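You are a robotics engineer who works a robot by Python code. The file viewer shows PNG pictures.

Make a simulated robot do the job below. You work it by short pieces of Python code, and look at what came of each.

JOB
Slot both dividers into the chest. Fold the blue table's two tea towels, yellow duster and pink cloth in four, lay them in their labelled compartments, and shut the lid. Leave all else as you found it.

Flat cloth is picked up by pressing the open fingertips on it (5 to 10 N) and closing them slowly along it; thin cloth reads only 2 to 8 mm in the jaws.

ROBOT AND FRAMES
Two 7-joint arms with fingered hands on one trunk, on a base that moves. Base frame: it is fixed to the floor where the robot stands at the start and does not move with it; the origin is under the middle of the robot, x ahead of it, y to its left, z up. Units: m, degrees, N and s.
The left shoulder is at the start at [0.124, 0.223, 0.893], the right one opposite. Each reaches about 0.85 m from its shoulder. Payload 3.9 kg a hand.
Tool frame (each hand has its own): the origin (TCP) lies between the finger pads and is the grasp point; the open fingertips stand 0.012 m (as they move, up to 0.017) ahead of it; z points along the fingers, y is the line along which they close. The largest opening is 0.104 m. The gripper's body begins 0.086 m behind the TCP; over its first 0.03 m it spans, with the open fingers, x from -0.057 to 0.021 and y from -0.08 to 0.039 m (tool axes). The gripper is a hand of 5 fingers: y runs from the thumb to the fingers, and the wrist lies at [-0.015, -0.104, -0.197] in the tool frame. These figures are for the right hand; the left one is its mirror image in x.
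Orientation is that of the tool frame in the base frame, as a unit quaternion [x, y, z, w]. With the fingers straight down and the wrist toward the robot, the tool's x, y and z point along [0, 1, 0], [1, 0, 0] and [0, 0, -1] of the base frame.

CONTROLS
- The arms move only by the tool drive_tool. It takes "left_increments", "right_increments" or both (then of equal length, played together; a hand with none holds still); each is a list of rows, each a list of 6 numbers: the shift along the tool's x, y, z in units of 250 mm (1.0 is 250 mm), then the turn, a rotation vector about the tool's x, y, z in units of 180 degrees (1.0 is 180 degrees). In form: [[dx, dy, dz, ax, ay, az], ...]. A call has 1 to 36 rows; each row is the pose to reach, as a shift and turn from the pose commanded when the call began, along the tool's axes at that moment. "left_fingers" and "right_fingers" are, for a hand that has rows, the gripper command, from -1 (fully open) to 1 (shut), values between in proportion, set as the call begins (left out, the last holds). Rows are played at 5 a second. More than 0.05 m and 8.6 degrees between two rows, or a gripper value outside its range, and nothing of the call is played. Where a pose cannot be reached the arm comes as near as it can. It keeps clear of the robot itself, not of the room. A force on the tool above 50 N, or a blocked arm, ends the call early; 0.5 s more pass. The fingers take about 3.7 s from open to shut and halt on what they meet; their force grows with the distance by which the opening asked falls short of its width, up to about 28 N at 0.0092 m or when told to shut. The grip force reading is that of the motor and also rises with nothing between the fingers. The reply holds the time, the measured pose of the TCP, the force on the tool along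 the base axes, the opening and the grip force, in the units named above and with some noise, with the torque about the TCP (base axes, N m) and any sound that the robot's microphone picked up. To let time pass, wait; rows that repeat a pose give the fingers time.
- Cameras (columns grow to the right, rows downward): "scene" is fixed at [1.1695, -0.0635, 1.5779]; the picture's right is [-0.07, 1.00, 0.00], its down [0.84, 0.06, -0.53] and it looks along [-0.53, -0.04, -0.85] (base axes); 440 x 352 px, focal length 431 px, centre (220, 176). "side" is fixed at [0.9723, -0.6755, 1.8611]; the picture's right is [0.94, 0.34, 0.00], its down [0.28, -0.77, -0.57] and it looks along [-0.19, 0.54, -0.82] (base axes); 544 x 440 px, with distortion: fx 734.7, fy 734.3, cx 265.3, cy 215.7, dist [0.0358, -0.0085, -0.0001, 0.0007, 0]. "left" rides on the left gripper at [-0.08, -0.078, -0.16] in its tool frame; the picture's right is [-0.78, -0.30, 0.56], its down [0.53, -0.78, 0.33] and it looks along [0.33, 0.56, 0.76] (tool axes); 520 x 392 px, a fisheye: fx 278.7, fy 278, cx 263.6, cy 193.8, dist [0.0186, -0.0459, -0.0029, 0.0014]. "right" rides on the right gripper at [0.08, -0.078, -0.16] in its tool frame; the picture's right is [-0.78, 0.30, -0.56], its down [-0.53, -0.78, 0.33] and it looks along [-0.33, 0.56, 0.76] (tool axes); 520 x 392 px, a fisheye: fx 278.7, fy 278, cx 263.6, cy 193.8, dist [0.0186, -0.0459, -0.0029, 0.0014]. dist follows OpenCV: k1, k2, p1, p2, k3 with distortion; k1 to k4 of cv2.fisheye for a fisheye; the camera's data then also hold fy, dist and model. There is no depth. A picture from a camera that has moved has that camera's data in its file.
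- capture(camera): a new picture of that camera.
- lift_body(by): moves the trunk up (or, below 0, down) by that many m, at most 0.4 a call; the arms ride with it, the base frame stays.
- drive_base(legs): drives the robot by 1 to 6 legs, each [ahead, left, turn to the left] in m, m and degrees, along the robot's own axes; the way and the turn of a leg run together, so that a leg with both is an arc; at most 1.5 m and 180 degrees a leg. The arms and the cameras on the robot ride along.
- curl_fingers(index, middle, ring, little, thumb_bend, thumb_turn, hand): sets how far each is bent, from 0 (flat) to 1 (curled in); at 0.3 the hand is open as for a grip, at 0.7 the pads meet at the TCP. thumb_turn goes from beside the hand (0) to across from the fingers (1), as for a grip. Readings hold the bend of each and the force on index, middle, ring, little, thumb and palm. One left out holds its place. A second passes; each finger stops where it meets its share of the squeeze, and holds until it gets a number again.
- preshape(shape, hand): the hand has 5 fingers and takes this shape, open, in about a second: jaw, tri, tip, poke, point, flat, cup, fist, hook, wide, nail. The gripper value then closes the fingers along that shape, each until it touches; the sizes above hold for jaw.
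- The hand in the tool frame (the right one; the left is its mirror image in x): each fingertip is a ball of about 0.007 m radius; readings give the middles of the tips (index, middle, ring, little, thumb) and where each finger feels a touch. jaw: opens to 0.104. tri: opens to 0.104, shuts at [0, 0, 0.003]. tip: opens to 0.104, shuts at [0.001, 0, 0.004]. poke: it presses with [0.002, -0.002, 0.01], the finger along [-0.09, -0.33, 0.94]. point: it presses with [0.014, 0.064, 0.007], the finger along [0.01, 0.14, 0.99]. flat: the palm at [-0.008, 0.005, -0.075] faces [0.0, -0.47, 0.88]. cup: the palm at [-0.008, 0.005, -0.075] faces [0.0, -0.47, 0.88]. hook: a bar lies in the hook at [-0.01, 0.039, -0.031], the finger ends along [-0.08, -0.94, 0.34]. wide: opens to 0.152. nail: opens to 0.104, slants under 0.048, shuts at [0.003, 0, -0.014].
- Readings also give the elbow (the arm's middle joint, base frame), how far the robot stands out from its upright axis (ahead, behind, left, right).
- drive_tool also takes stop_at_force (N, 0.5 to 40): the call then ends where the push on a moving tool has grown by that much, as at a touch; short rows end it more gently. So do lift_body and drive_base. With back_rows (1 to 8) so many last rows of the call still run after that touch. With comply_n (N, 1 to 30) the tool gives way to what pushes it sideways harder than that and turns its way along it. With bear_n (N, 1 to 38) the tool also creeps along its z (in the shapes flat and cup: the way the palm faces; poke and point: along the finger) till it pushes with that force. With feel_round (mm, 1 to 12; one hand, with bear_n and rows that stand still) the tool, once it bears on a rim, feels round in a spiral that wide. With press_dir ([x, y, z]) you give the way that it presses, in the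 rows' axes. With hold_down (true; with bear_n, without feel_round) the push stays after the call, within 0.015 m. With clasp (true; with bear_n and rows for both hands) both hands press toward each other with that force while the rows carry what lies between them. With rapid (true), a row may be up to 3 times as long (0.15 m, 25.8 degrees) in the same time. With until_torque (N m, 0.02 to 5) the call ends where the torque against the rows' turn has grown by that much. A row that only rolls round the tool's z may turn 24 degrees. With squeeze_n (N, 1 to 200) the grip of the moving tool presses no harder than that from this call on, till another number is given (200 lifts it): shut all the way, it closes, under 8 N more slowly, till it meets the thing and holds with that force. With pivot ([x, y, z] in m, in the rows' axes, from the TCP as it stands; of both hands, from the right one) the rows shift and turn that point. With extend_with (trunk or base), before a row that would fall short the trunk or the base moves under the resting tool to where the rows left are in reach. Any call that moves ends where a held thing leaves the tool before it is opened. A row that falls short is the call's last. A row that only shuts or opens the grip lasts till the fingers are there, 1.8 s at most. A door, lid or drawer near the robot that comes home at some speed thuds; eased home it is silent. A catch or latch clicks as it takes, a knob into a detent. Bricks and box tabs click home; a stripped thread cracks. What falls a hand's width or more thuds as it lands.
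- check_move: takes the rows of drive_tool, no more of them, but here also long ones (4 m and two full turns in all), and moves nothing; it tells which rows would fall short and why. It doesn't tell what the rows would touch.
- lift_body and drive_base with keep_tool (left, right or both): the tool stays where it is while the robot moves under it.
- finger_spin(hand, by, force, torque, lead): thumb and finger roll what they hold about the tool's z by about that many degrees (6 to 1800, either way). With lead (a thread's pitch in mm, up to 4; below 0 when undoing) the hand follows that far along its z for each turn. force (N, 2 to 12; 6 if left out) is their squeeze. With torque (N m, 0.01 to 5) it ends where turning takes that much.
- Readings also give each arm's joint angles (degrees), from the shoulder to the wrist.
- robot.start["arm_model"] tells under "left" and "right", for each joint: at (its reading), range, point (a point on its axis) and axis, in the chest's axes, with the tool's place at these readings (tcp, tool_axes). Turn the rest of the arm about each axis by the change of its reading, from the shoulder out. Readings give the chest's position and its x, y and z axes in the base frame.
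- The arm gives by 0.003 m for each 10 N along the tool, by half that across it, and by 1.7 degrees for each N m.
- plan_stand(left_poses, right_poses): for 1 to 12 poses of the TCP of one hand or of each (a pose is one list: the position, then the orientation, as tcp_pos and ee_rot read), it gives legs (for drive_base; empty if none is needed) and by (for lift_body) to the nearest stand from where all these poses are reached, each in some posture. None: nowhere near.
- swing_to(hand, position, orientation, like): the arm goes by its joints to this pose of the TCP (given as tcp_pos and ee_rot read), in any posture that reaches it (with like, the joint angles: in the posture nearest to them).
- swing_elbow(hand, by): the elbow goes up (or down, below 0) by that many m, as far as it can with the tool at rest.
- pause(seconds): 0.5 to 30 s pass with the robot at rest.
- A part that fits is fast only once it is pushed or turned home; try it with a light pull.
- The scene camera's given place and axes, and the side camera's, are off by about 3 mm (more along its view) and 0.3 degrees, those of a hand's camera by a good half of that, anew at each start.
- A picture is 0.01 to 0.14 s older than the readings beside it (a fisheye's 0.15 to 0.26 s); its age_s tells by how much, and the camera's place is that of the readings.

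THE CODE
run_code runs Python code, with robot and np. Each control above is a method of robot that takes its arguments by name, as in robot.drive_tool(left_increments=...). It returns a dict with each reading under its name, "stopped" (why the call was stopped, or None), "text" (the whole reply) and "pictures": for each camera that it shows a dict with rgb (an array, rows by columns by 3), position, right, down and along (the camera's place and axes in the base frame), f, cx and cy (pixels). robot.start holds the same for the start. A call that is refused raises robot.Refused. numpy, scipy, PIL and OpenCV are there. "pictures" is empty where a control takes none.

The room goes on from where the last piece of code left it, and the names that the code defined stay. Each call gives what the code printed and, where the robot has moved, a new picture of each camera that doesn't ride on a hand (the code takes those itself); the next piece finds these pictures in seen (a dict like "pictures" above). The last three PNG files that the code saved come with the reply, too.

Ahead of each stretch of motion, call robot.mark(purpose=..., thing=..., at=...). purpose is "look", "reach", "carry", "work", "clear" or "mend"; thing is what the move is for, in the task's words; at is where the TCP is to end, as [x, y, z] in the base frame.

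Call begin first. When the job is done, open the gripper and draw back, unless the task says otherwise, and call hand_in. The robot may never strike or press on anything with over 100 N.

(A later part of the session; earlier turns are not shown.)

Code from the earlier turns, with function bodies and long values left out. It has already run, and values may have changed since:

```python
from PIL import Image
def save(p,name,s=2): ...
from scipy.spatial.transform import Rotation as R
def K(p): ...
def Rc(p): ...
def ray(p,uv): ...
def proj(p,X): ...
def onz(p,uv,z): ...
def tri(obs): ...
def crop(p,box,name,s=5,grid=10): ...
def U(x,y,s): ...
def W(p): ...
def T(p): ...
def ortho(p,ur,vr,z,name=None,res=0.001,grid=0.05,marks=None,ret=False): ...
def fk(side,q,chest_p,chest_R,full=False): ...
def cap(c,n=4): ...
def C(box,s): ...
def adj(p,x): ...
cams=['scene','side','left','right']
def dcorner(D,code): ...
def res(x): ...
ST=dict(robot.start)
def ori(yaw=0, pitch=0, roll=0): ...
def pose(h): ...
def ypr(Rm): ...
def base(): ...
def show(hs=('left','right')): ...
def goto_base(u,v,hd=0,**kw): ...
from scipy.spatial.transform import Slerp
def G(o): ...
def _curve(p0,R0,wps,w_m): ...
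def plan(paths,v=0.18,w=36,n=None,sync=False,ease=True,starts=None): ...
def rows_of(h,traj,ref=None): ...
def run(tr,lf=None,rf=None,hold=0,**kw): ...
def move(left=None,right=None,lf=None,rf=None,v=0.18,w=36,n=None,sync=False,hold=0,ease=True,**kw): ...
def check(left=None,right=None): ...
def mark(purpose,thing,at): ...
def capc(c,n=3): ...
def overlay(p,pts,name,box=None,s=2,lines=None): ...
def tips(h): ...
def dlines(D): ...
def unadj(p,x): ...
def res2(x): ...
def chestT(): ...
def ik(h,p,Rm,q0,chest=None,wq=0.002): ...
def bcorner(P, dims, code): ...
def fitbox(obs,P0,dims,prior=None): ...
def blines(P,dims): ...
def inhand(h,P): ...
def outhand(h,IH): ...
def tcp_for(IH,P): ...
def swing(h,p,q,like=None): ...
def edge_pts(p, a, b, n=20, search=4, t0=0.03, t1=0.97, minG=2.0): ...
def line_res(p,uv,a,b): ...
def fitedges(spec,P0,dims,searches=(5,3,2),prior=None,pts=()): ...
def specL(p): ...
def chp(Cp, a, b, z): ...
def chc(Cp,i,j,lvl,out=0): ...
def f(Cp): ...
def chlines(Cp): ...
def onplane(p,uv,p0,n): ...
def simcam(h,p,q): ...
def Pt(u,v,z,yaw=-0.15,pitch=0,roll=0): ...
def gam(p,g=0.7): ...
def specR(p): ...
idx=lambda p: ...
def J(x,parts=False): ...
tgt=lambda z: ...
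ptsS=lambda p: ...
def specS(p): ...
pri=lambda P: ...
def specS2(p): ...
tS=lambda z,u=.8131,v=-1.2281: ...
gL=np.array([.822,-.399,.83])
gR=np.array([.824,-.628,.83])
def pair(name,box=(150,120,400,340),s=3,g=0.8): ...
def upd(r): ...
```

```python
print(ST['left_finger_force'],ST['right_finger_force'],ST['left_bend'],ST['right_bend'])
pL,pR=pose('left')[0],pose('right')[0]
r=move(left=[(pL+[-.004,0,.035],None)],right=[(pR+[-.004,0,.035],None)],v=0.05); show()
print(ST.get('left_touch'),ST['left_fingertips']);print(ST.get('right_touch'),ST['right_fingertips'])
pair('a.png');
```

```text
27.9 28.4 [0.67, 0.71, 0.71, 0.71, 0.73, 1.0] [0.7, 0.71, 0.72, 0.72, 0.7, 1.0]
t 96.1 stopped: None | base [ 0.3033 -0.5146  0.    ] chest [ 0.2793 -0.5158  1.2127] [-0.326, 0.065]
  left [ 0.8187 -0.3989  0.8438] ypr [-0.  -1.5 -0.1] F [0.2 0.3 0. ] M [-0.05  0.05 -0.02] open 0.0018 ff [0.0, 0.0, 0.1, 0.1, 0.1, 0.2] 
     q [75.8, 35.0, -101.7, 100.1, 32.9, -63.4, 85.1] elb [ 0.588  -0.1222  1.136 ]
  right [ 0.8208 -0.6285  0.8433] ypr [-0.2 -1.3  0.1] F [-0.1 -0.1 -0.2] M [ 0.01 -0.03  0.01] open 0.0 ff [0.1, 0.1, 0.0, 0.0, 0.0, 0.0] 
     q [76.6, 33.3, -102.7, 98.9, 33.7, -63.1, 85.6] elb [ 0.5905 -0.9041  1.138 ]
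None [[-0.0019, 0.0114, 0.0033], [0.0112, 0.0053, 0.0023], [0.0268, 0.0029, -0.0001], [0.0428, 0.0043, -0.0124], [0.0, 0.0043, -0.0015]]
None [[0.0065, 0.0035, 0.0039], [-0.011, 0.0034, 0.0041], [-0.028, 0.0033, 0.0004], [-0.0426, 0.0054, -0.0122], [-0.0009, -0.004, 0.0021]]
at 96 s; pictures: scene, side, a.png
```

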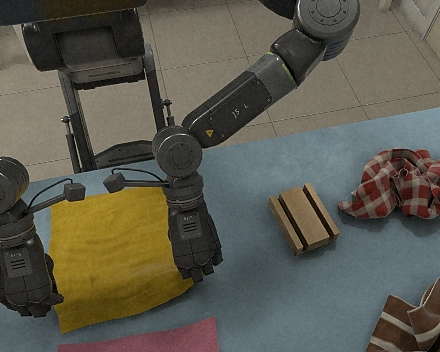

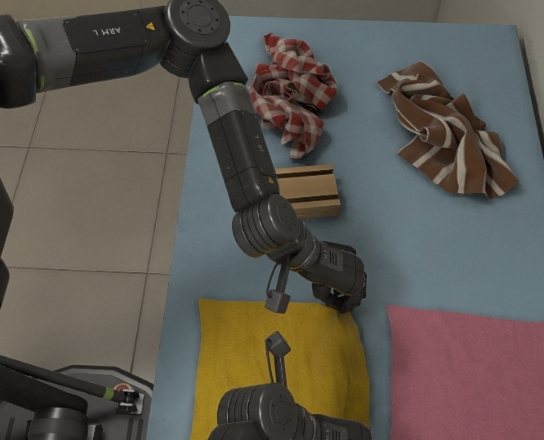

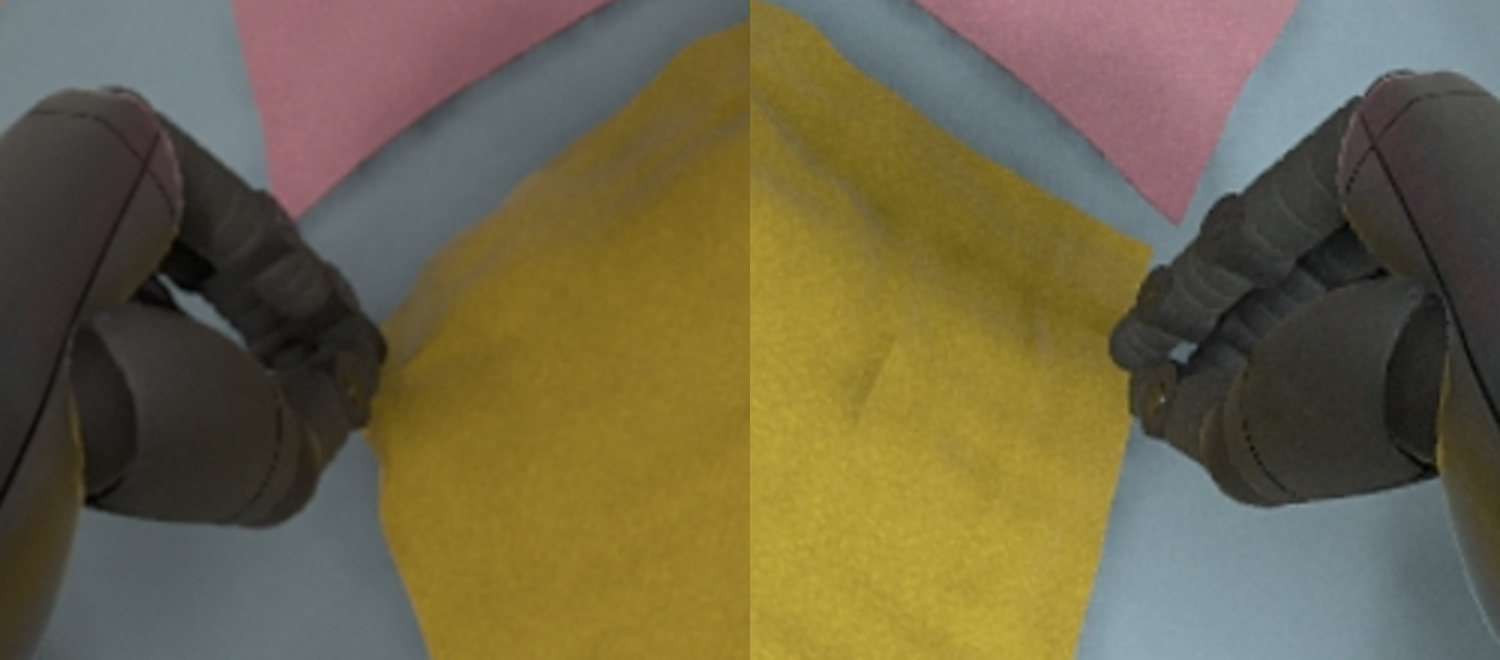

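```python
Y1={c:capc(c,3) for c in cams}
save(gam(Y1['right']),'a.png'); save(gam(Y1['left']),'b.png')
ims=[ortho(Y1[c],(0.53,0.95),(-0.72,-0.3),0.805,None,res=0.0007) for c in ['scene','right']]
Image.fromarray(np.hstack(ims)).save('c.png')
```

```text
at 96 s; pictures: a.png, b.png, c.png
```

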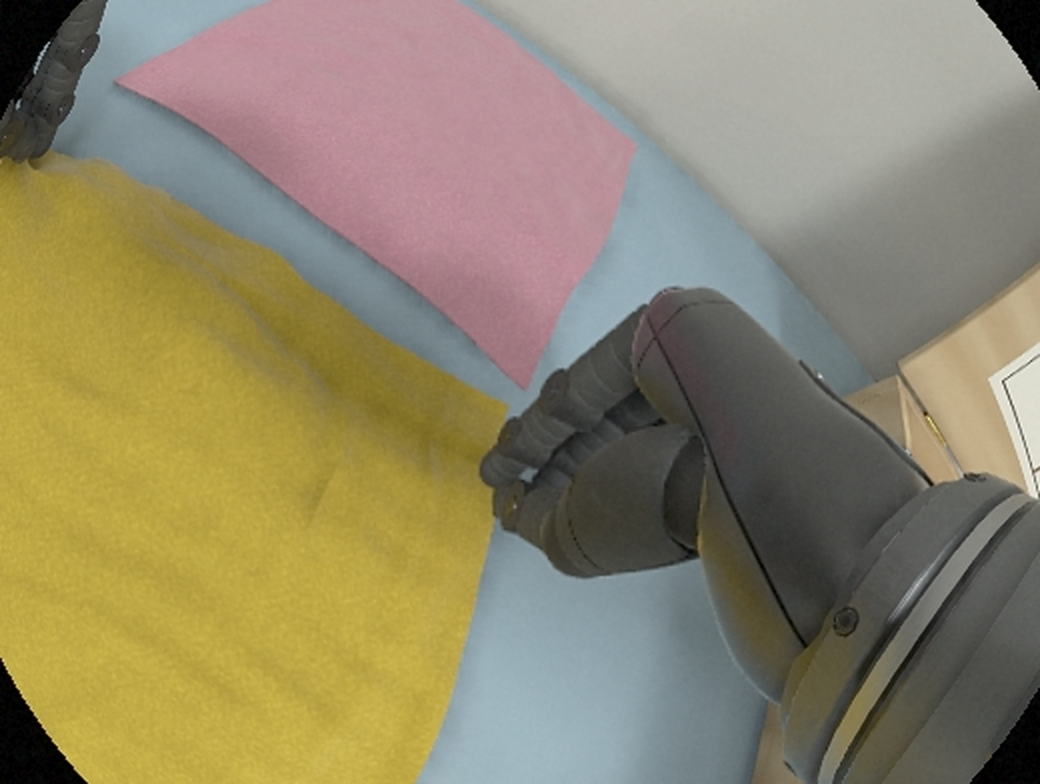

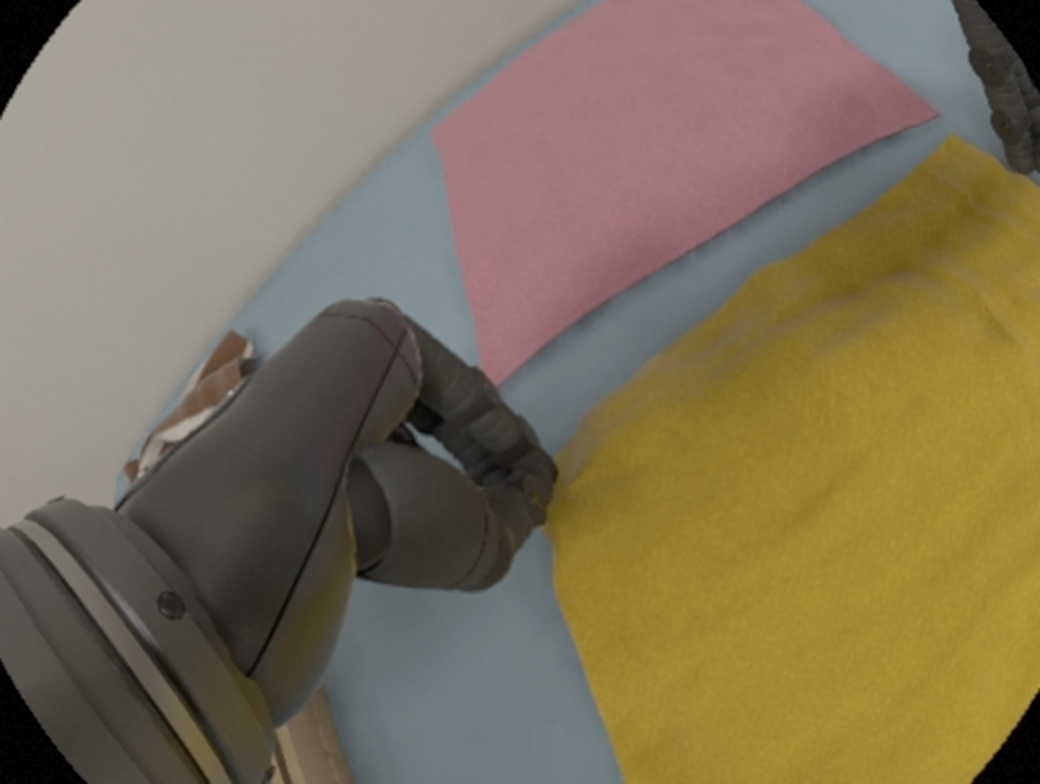

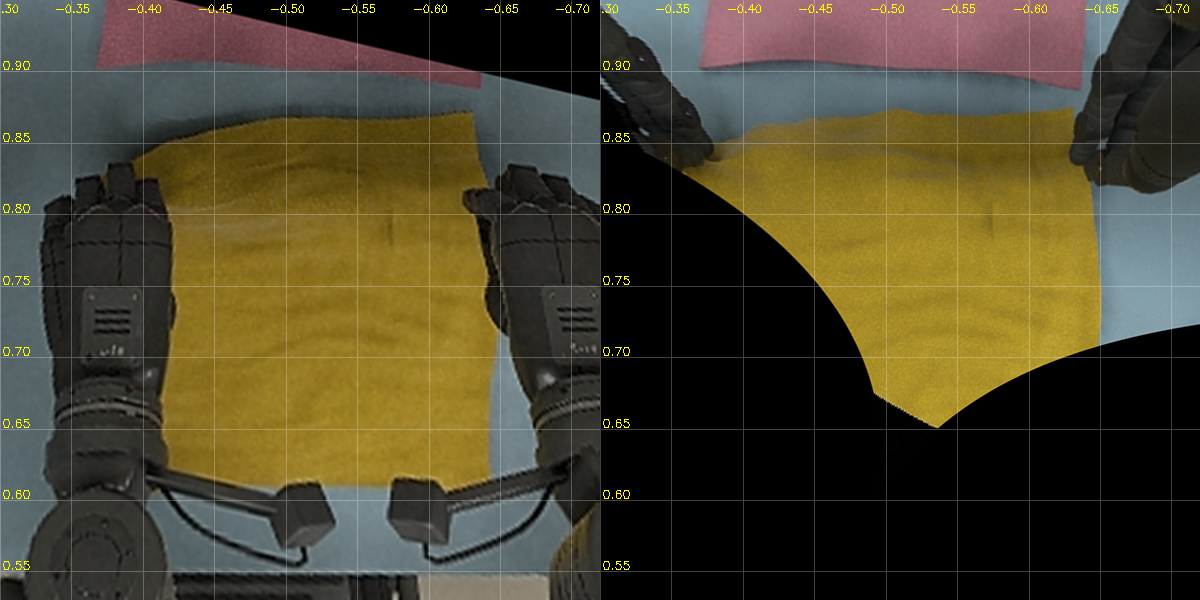

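```python
mark('mend','yellow duster',[.834,-.612,.813])
move(right=[([.830,-.618,.845],ori(8,1.5)),([.834,-.612,.822],ori(8,1.5))],rf=G(0.046),n=9)
r=move(right=[(None,None)],n=1,hold=4,bear_n=7); show(['right'])
print(ST['right_fingertips'])
pair('a.png');
```

```text
t 99.6 stopped: None | base [ 0.3033 -0.5146  0.    ] chest [ 0.2786 -0.5156  1.2127] [-0.326, 0.065]
  right [ 0.8347 -0.6114  0.8126] ypr [7.9 1.  0.1] F [ 0.4 -0.5  6.5] M [-0.   -0.18  0.  ] open 0.0456 ff [0.1, 0.1, 0.0, 0.0, 0.0, 0.1] 
     q [75.4, 29.4, -104.4, 89.8, 37.7, -53.3, 75.9] elb [ 0.5985 -0.8846  1.129 ]
[[0.0063, 0.0287, 0.004], [-0.0107, 0.0298, 0.0029], [-0.0281, 0.0311, -0.0004], [-0.0422, 0.0331, -0.0124], [-0.0005, -0.0308, 0.0029]]
at 100 s; pictures: scene, side, a.png
```

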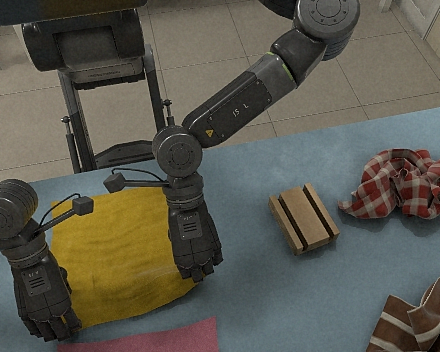

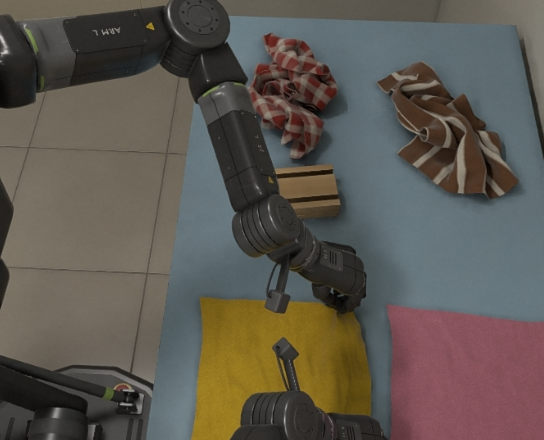

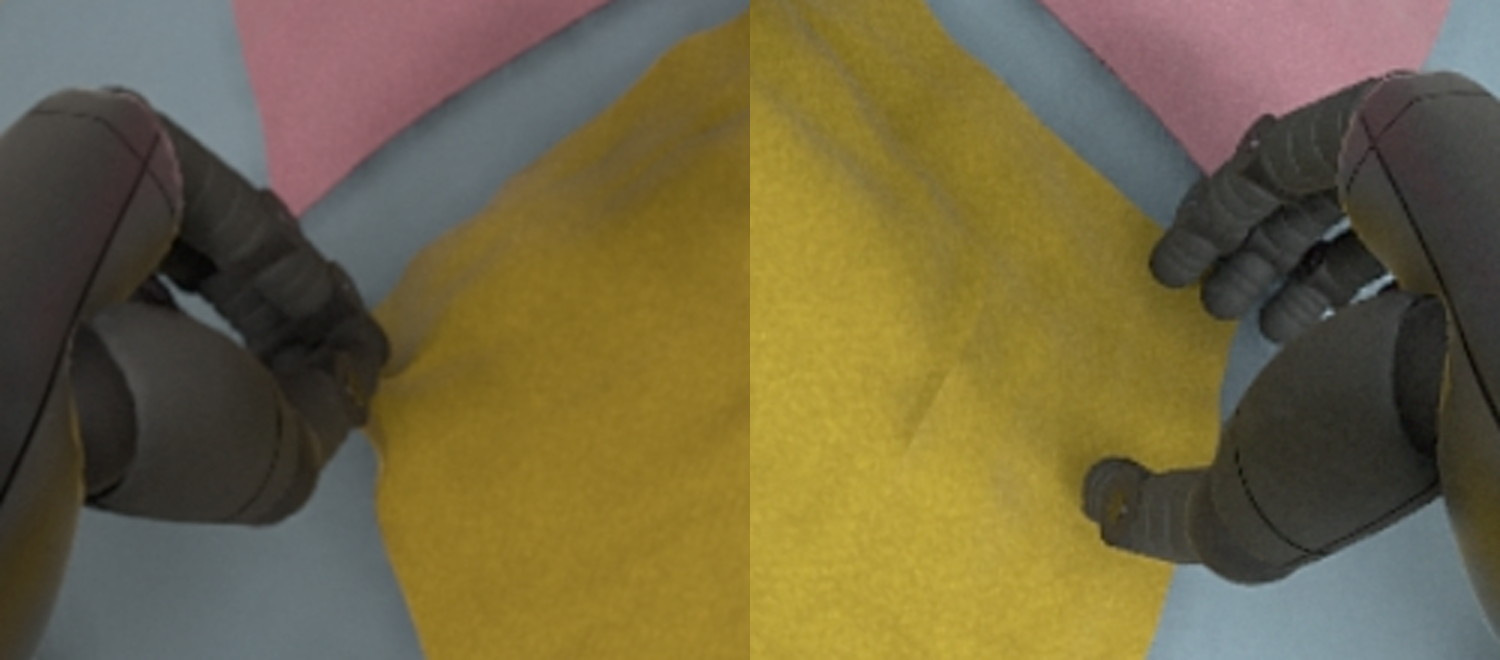

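```python
r=upd(robot.drive_tool(right_increments=[[0,0,0,-1.3/180,0,0]]*3,bear_n=7)); show(['right']); print(ST['right_fingertips'])
```

```text
t 100.5 stopped: None | base [ 0.3033 -0.5146  0.    ] chest [ 0.2782 -0.5156  1.2126] [-0.326, 0.065]
  right [ 0.8348 -0.6111  0.8125] ypr [ 7.9 -0.3 -0.2] F [-0.9 -0.3  8.1] M [-0.04 -0.05 -0.02] open 0.045 ff [0.1, 0.0, 0.0, 0.0, 0.1, 0.0] 
     q [74.9, 29.7, -104.3, 90.4, 35.3, -53.5, 77.2] elb [ 0.5973 -0.8853  1.126 ]
[[0.0063, 0.0297, 0.0037], [-0.0115, 0.0301, 0.0034], [-0.0281, 0.0311, -0.0004], [-0.0422, 0.0331, -0.0124], [-0.0005, -0.0308, 0.0029]]
at 100 s; pictures: scene, side
```

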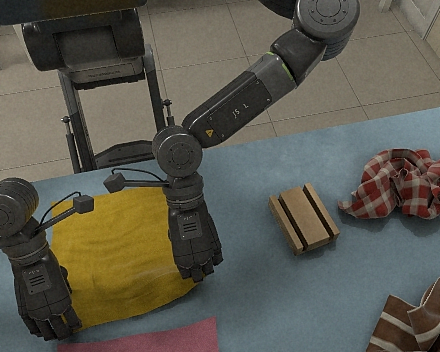

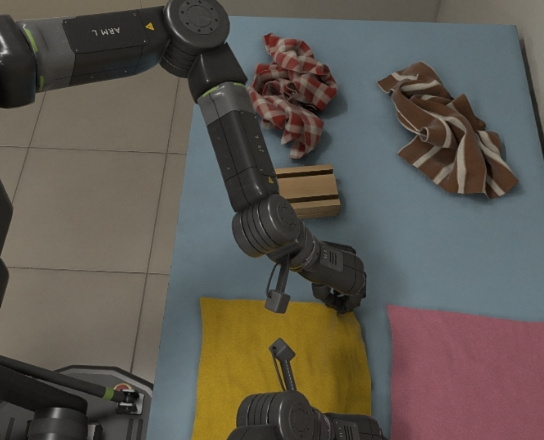

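```python
r=upd(robot.drive_tool(right_increments=[[0]*6]*6,right_fingers=1,bear_n=7)); show(['right']); print(ST['right_fingertips'])
pair('a.png');
pR=pose('right')[0]
r=move(right=[(pR+[-.004,0,.035],None)],v=0.06); show(['right']); print(ST['right_fingertips'],ST['left_fingertips'],ST['left_opening'])
pair('b.png');
```

```text
t 103.9 stopped: None | base [ 0.3033 -0.5146  0.    ] chest [ 0.2785 -0.5157  1.2126] [-0.326, 0.065]
  right [ 0.8347 -0.6112  0.8135] ypr [ 8.  -0.3 -0.2] F [ 0.4 -0.7  7.7] M [0.03 0.01 0.01] open 0.0 ff [0.1, 0.0, 0.0, 0.0, 0.0, 0.1] 
     q [74.9, 29.8, -104.2, 90.7, 35.4, -53.6, 77.1] elb [ 0.597  -0.8863  1.127 ]
[[0.0059, 0.0035, 0.0048], [-0.0133, 0.0021, 0.0041], [-0.0276, 0.0011, 0.0006], [-0.0419, 0.0014, -0.0122], [0.0003, -0.0077, 0.0037]]
t 105.1 stopped: None | base [ 0.3033 -0.5146  0.    ] chest [ 0.2795 -0.5156  1.2126] [-0.326, 0.065]
  right [ 0.8302 -0.6119  0.8452] ypr [ 7.9 -0.  -0.3] F [-0.1 -0.2 -0.3] M [ 0.04 -0.03  0.02] open 0.0 ff [0.0, 0.0, 0.0, 0.0, 0.1, 0.0] 
     q [77.7, 31.7, -102.6, 95.2, 38.3, -57.3, 75.8] elb [ 0.5962 -0.8955  1.142 ]
[[0.0059, 0.0035, 0.0048], [-0.0133, 0.0021, 0.0041], [-0.0276, 0.0011, 0.0006], [-0.0419, 0.0014, -0.0122], [-0.0009, -0.0087, 0.0028]] [[-0.0027, 0.0094, 0.0039], [0.0112, 0.0053, 0.0023], [0.0268, 0.0029, -0.0001], [0.0428, 0.0043, -0.0124], [0.0002, 0.0052, -0.0027]] 0.0018
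at 105 s; pictures: scene, side, a.png, b.png
```

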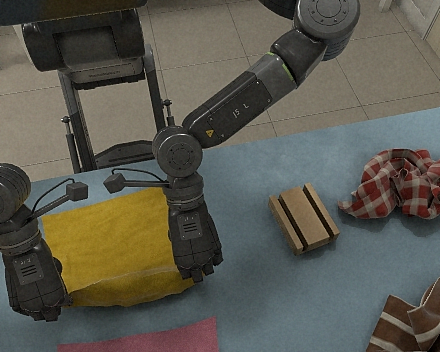

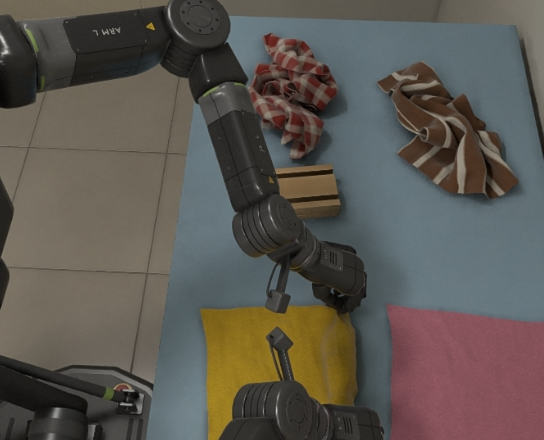

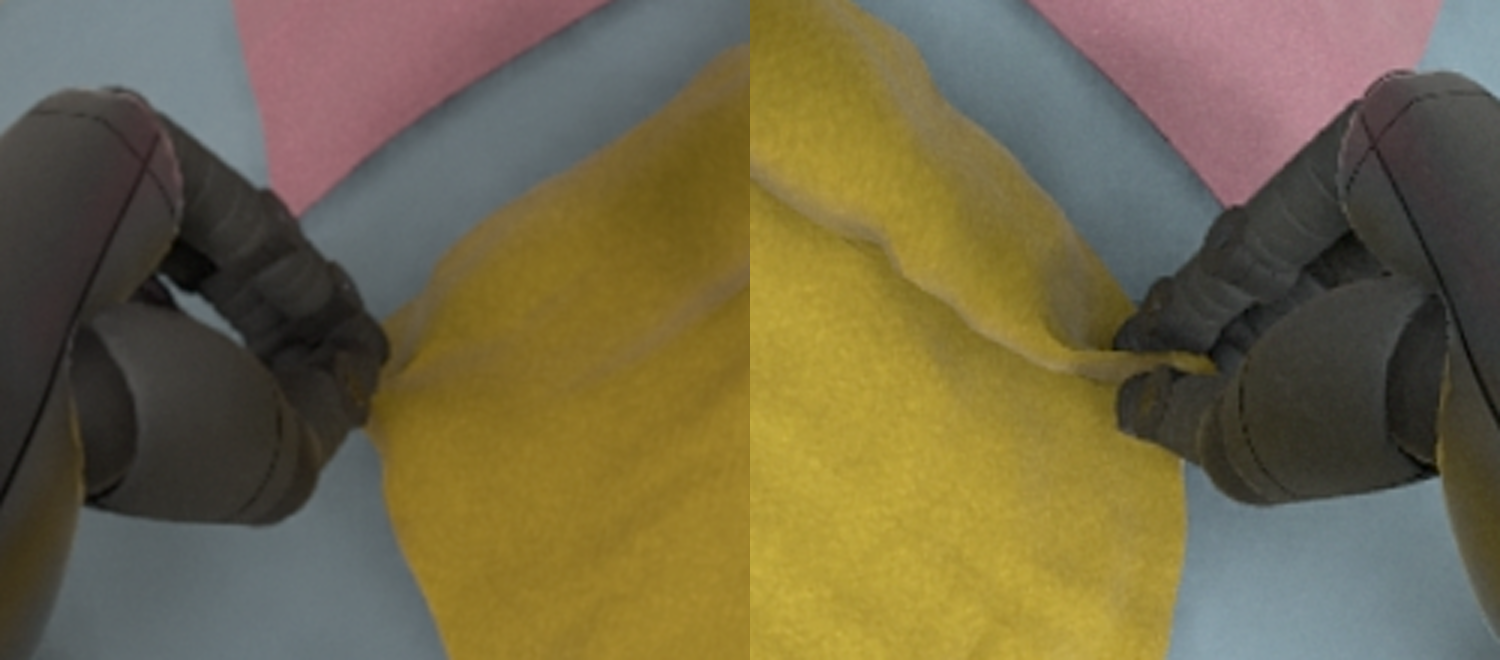

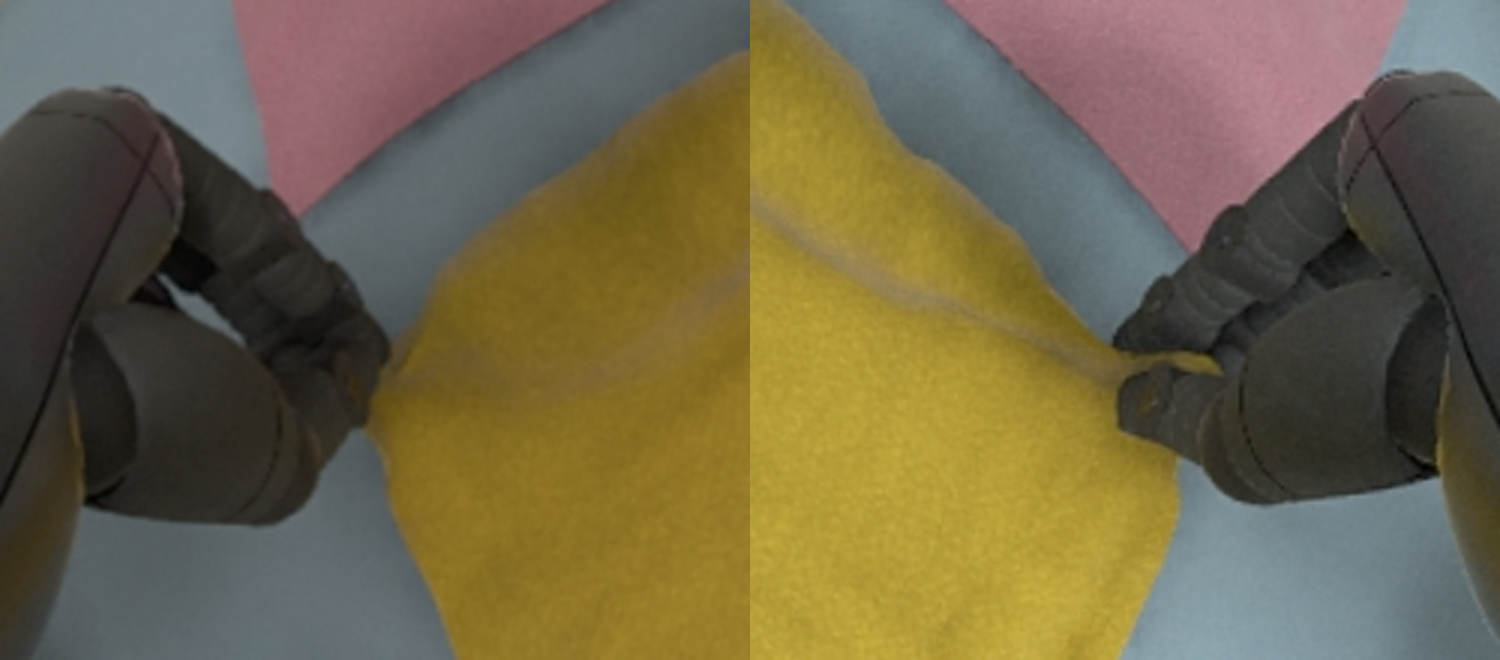

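```python
def views(ur,vr,names=('scene','side'),z=0.805,res=0.0007,name='a.png',marks=None):
    ps={c:capc(c,2) for c in names}
    Image.fromarray(np.hstack([ortho(gam(ps[c],.85),ur,vr,z,None,res=res,marks=marks) for c in names])).save(name); return ps
views((0.53,0.95),(-0.72,-0.3));
```

```text
at 105 s; pictures: a.png
```

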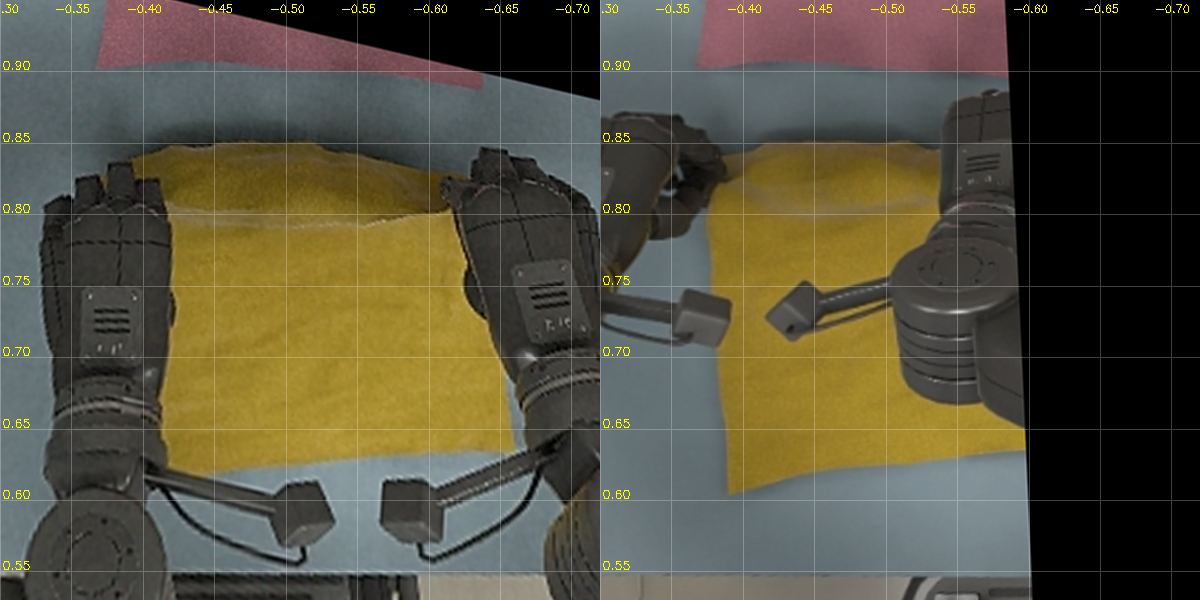

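```python
def arc(p0,p1,h,n=5,q0=None,q1=None):
    p0=np.array(p0,float); p1=np.array(p1,float); out=[]
    sl=Slerp([0,1],R.from_matrix([q0,q1])) if q0 is not None else None
    for t in np.linspace(0,1,n+1)[1:]:
        s=(1-np.cos(np.pi*t))/2; s=0.5*s+0.5*t
        out.append((p0+(p1-p0)*s+[0,0,h*np.sin(np.pi*t)],sl(t).as_matrix() if sl else None))
    return out
pL,qL=pose('left'); pR,qR=pose('right')
mark('work','yellow duster',[.675,-.635,.83])
r=move(left=arc(pL,[.662,-.405,.852],.048,6,qL,ori(4,-32)),right=arc(pR,[.686,-.630,.852],.048,6,qR,ori(8,-32)),v=0.10,sync=True); show()
pair('b.png');views((0.53,0.95),(-0.72,-0.3));
```

```text
t 108.6 stopped: None | base [ 0.3033 -0.5146  0.    ] chest [ 0.2776 -0.5161  1.2117] [-0.326, 0.065]
  left [ 0.6623 -0.4063  0.8524] ypr [  4.1 -32.   -0.1] F [-0.2 -1.4 -0.1] M [-0.02  0.02 -0.03] open 0.0018 ff [0.0, 0.0, 0.0, 0.1, 0.0, 0.1] 
     q [57.0, 34.4, -116.6, 128.7, -25.8, -105.1, 110.6] elb [ 0.5469 -0.1233  1.047 ]
  right [ 0.6862 -0.6297  0.8524] ypr [  7.8 -31.6   0.3] F [-1.2  1.  -0.2] M [ 0.05 -0.1   0.02] open 0.0 ff [0.0, 0.0, 0.0, 0.0, 0.0, 0.0] 
     q [58.4, 44.1, -113.9, 128.1, -29.5, -83.1, 106.3] elb [ 0.5206 -0.9549  1.071 ]
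at 109 s; pictures: scene, side, b.png, a.png
```

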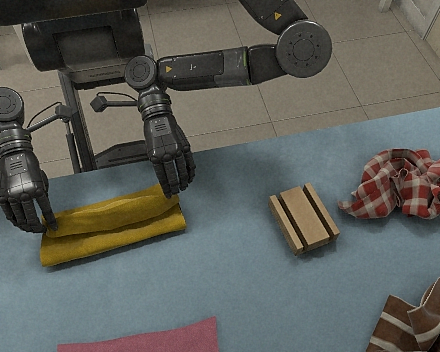

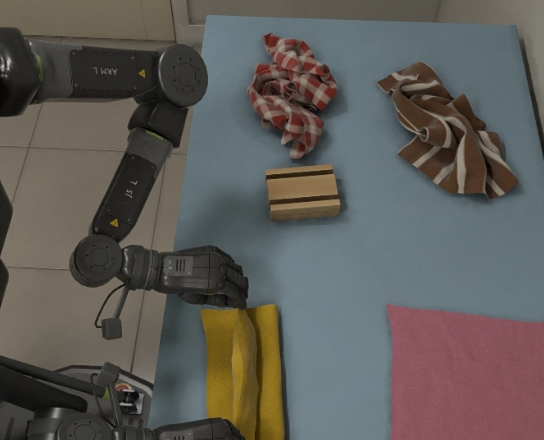

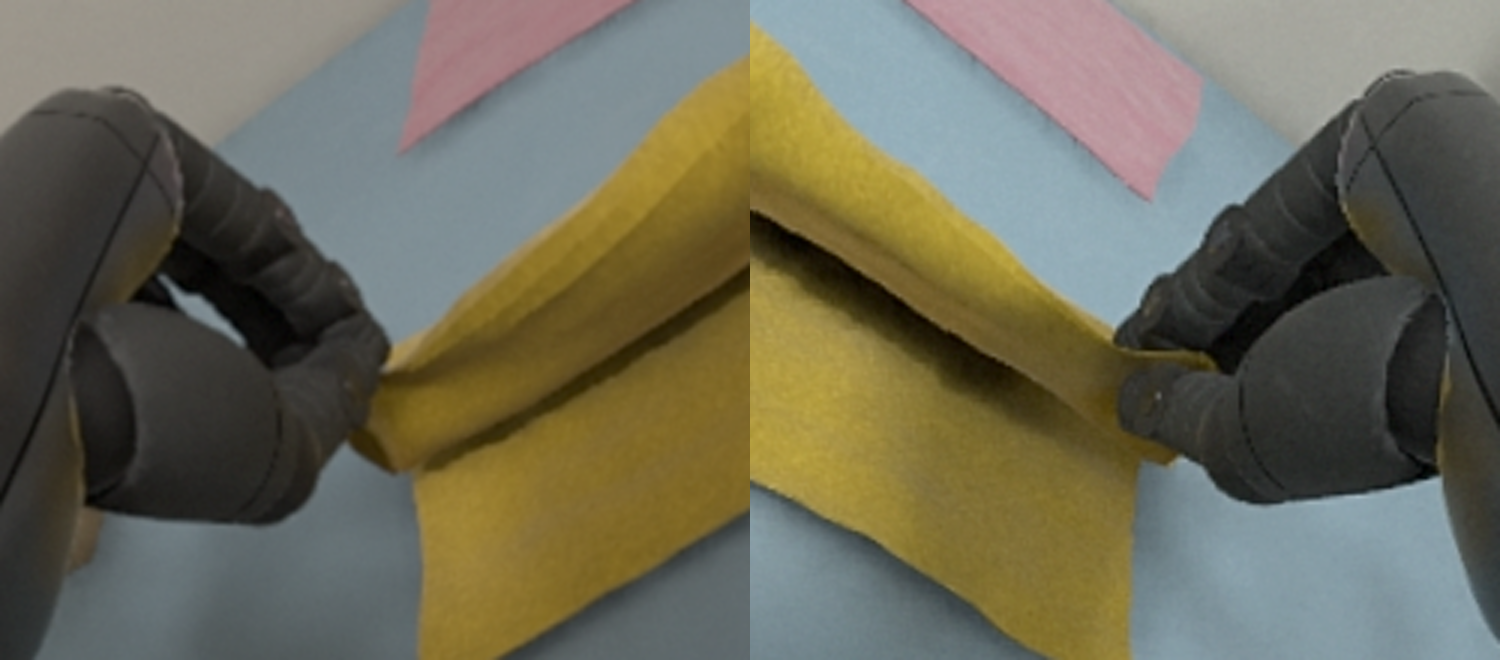

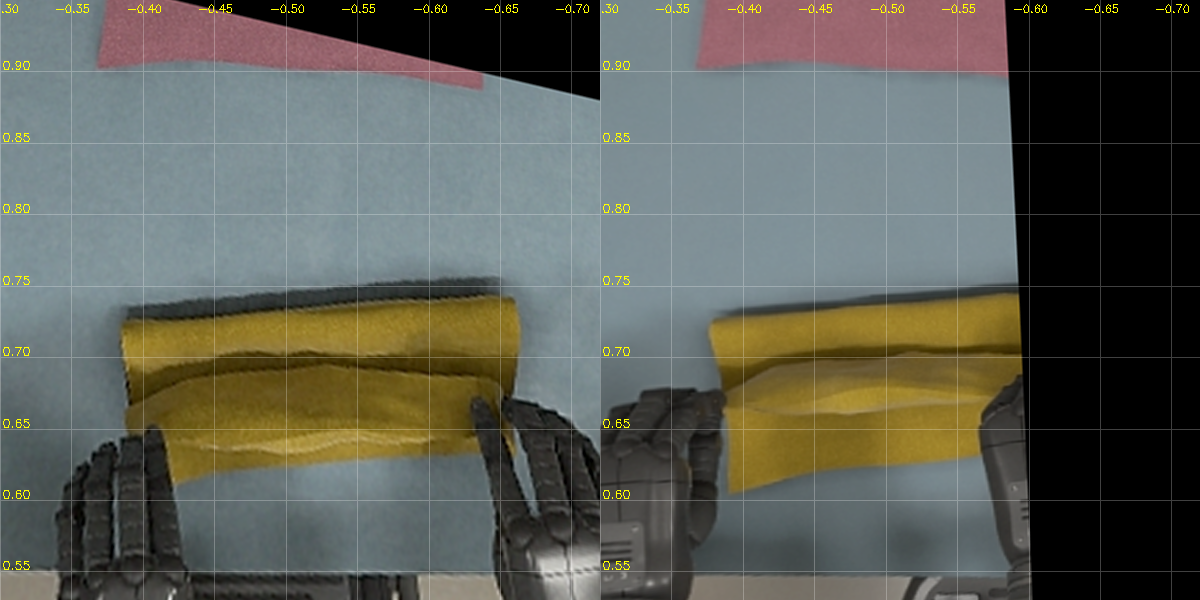

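```python
Y2={c:capc(c,4) for c in cams}
crop(gam(Y2['scene']),(25,170,200,280),'a.png',7)
crop(gam(Y2['side']),(190,280,310,370),'b.png',8)
save(gam(Y2['right']),'c.png')
```

```text
at 109 s; pictures: a.png, b.png, c.png
```

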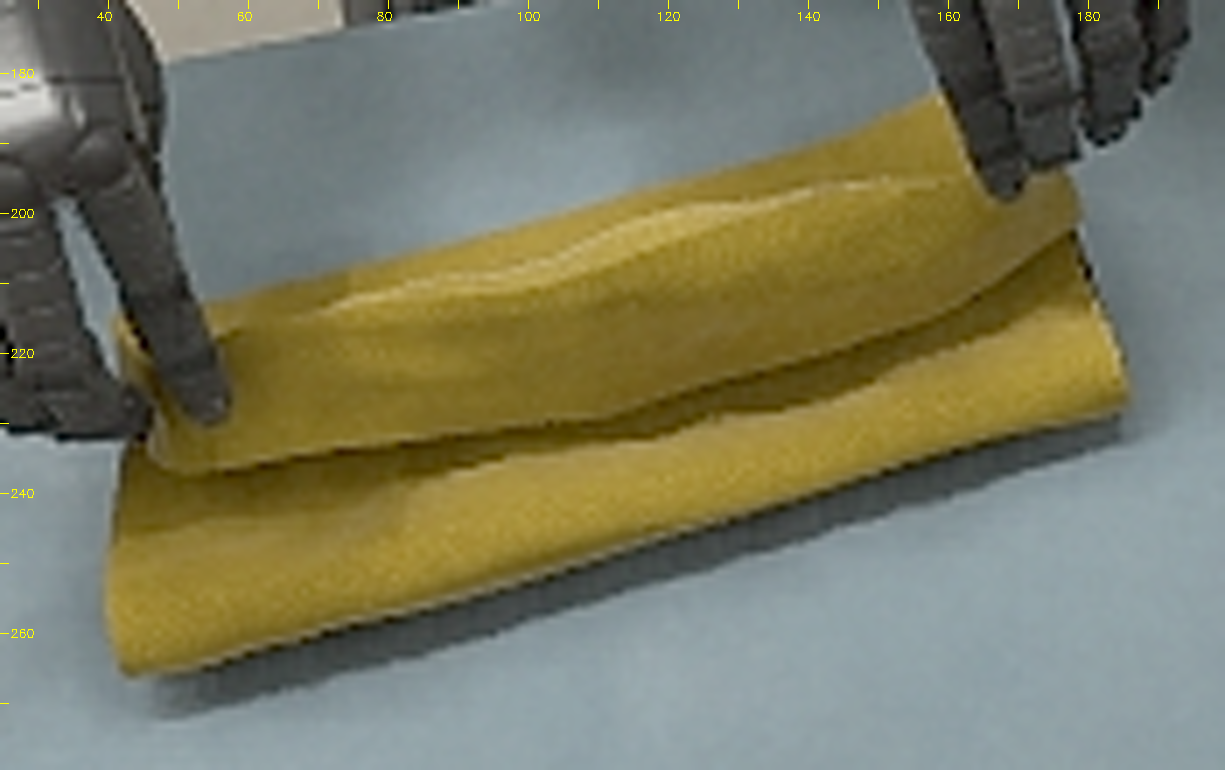

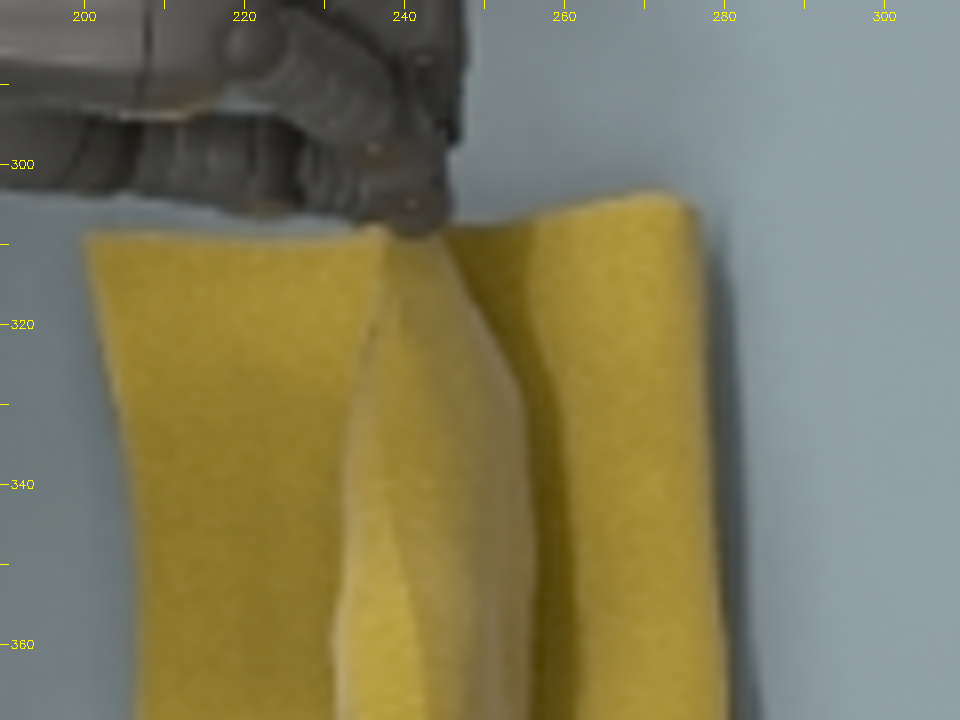

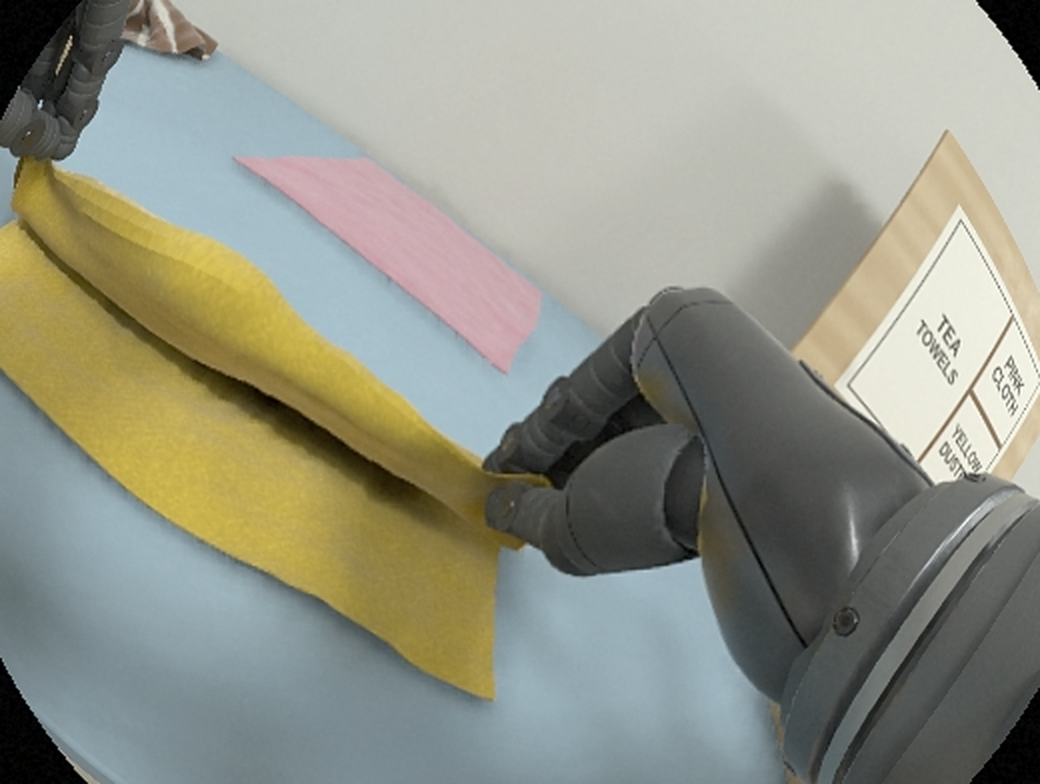

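```python
def circ(uc,v,r,angs,q,zc=0.812): return [(np.array([uc-r*np.cos(np.radians(a)),v,zc+r*np.sin(np.radians(a))]),q) for a in angs]
r=move(left=circ(.735,-.404,.086,[62],ori(4,-32)),right=circ(.762,-.631,.086,[62],ori(8,-32)),v=0.06); show()
views((0.53,0.85),(-0.72,-0.3),name='a.png')
r=move(left=circ(.735,-.406,.086,[45,28,12],ori(4,-35)),right=circ(.762,-.633,.086,[45,28,12],ori(8,-35)),v=0.06); show()
pair('b.png');views((0.53,0.85),(-0.72,-0.3),name='c.png');
```

```text
t 110.6 stopped: None | base [ 0.3033 -0.5146  0.    ] chest [ 0.2779 -0.5161  1.2127] [-0.326, 0.065]
  left [ 0.6947 -0.4046  0.8879] ypr [  4.  -31.9  -0.2] F [ 0.  -2.6  0.1] M [-0.04  0.03 -0.07] open 0.0018 ff [0.1, 0.0, 0.1, 0.1, 0.1, 0.1] 
     q [61.7, 36.8, -111.4, 130.6, -19.6, -101.6, 107.0] elb [ 0.5542 -0.113   1.073 ]
  right [ 0.7215 -0.6308  0.8876] ypr [  7.9 -32.2   0. ] F [-1.3  2.6 -0.4] M [ 0.06 -0.12  0.01] open 0.0 ff [0.1, 0.0, 0.1, 0.0, 0.0, 0.0] 
     q [64.3, 45.3, -110.5, 128.6, -22.0, -79.6, 103.7] elb [ 0.5308 -0.9591  1.097 ]
t 112.9 stopped: None | base [ 0.3033 -0.5146  0.    ] chest [ 0.2772 -0.516   1.2121] [-0.326, 0.065]
  left [ 0.6509 -0.4058  0.8304] ypr [  3.8 -34.9   0.3] F [-0.3 -3.7  0.3] M [-0.02  0.04  0.  ] open 0.0018 ff [0.0, 0.0, 0.0, 0.1, 0.0, 0.0] 
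     q [44.8, 36.1, -110.1, 124.7, -37.5, -101.8, 105.7] elb [ 0.5052 -0.1158  1.008 ]
  right [ 0.6778 -0.633   0.8304] ypr [  8.3 -35.2  -0.2] F [-1.3  3.3  0. ] M [ 0.05 -0.08  0.  ] open 0.0 ff [0.1, 0.0, 0.1, 0.1, 0.1, 0.1] 
     q [53.9, 43.4, -116.0, 124.0, -38.3, -83.7, 109.6] elb [ 0.51   -0.9517  1.054 ]
at 113 s; pictures: scene, side, a.png, b.png, c.png
```

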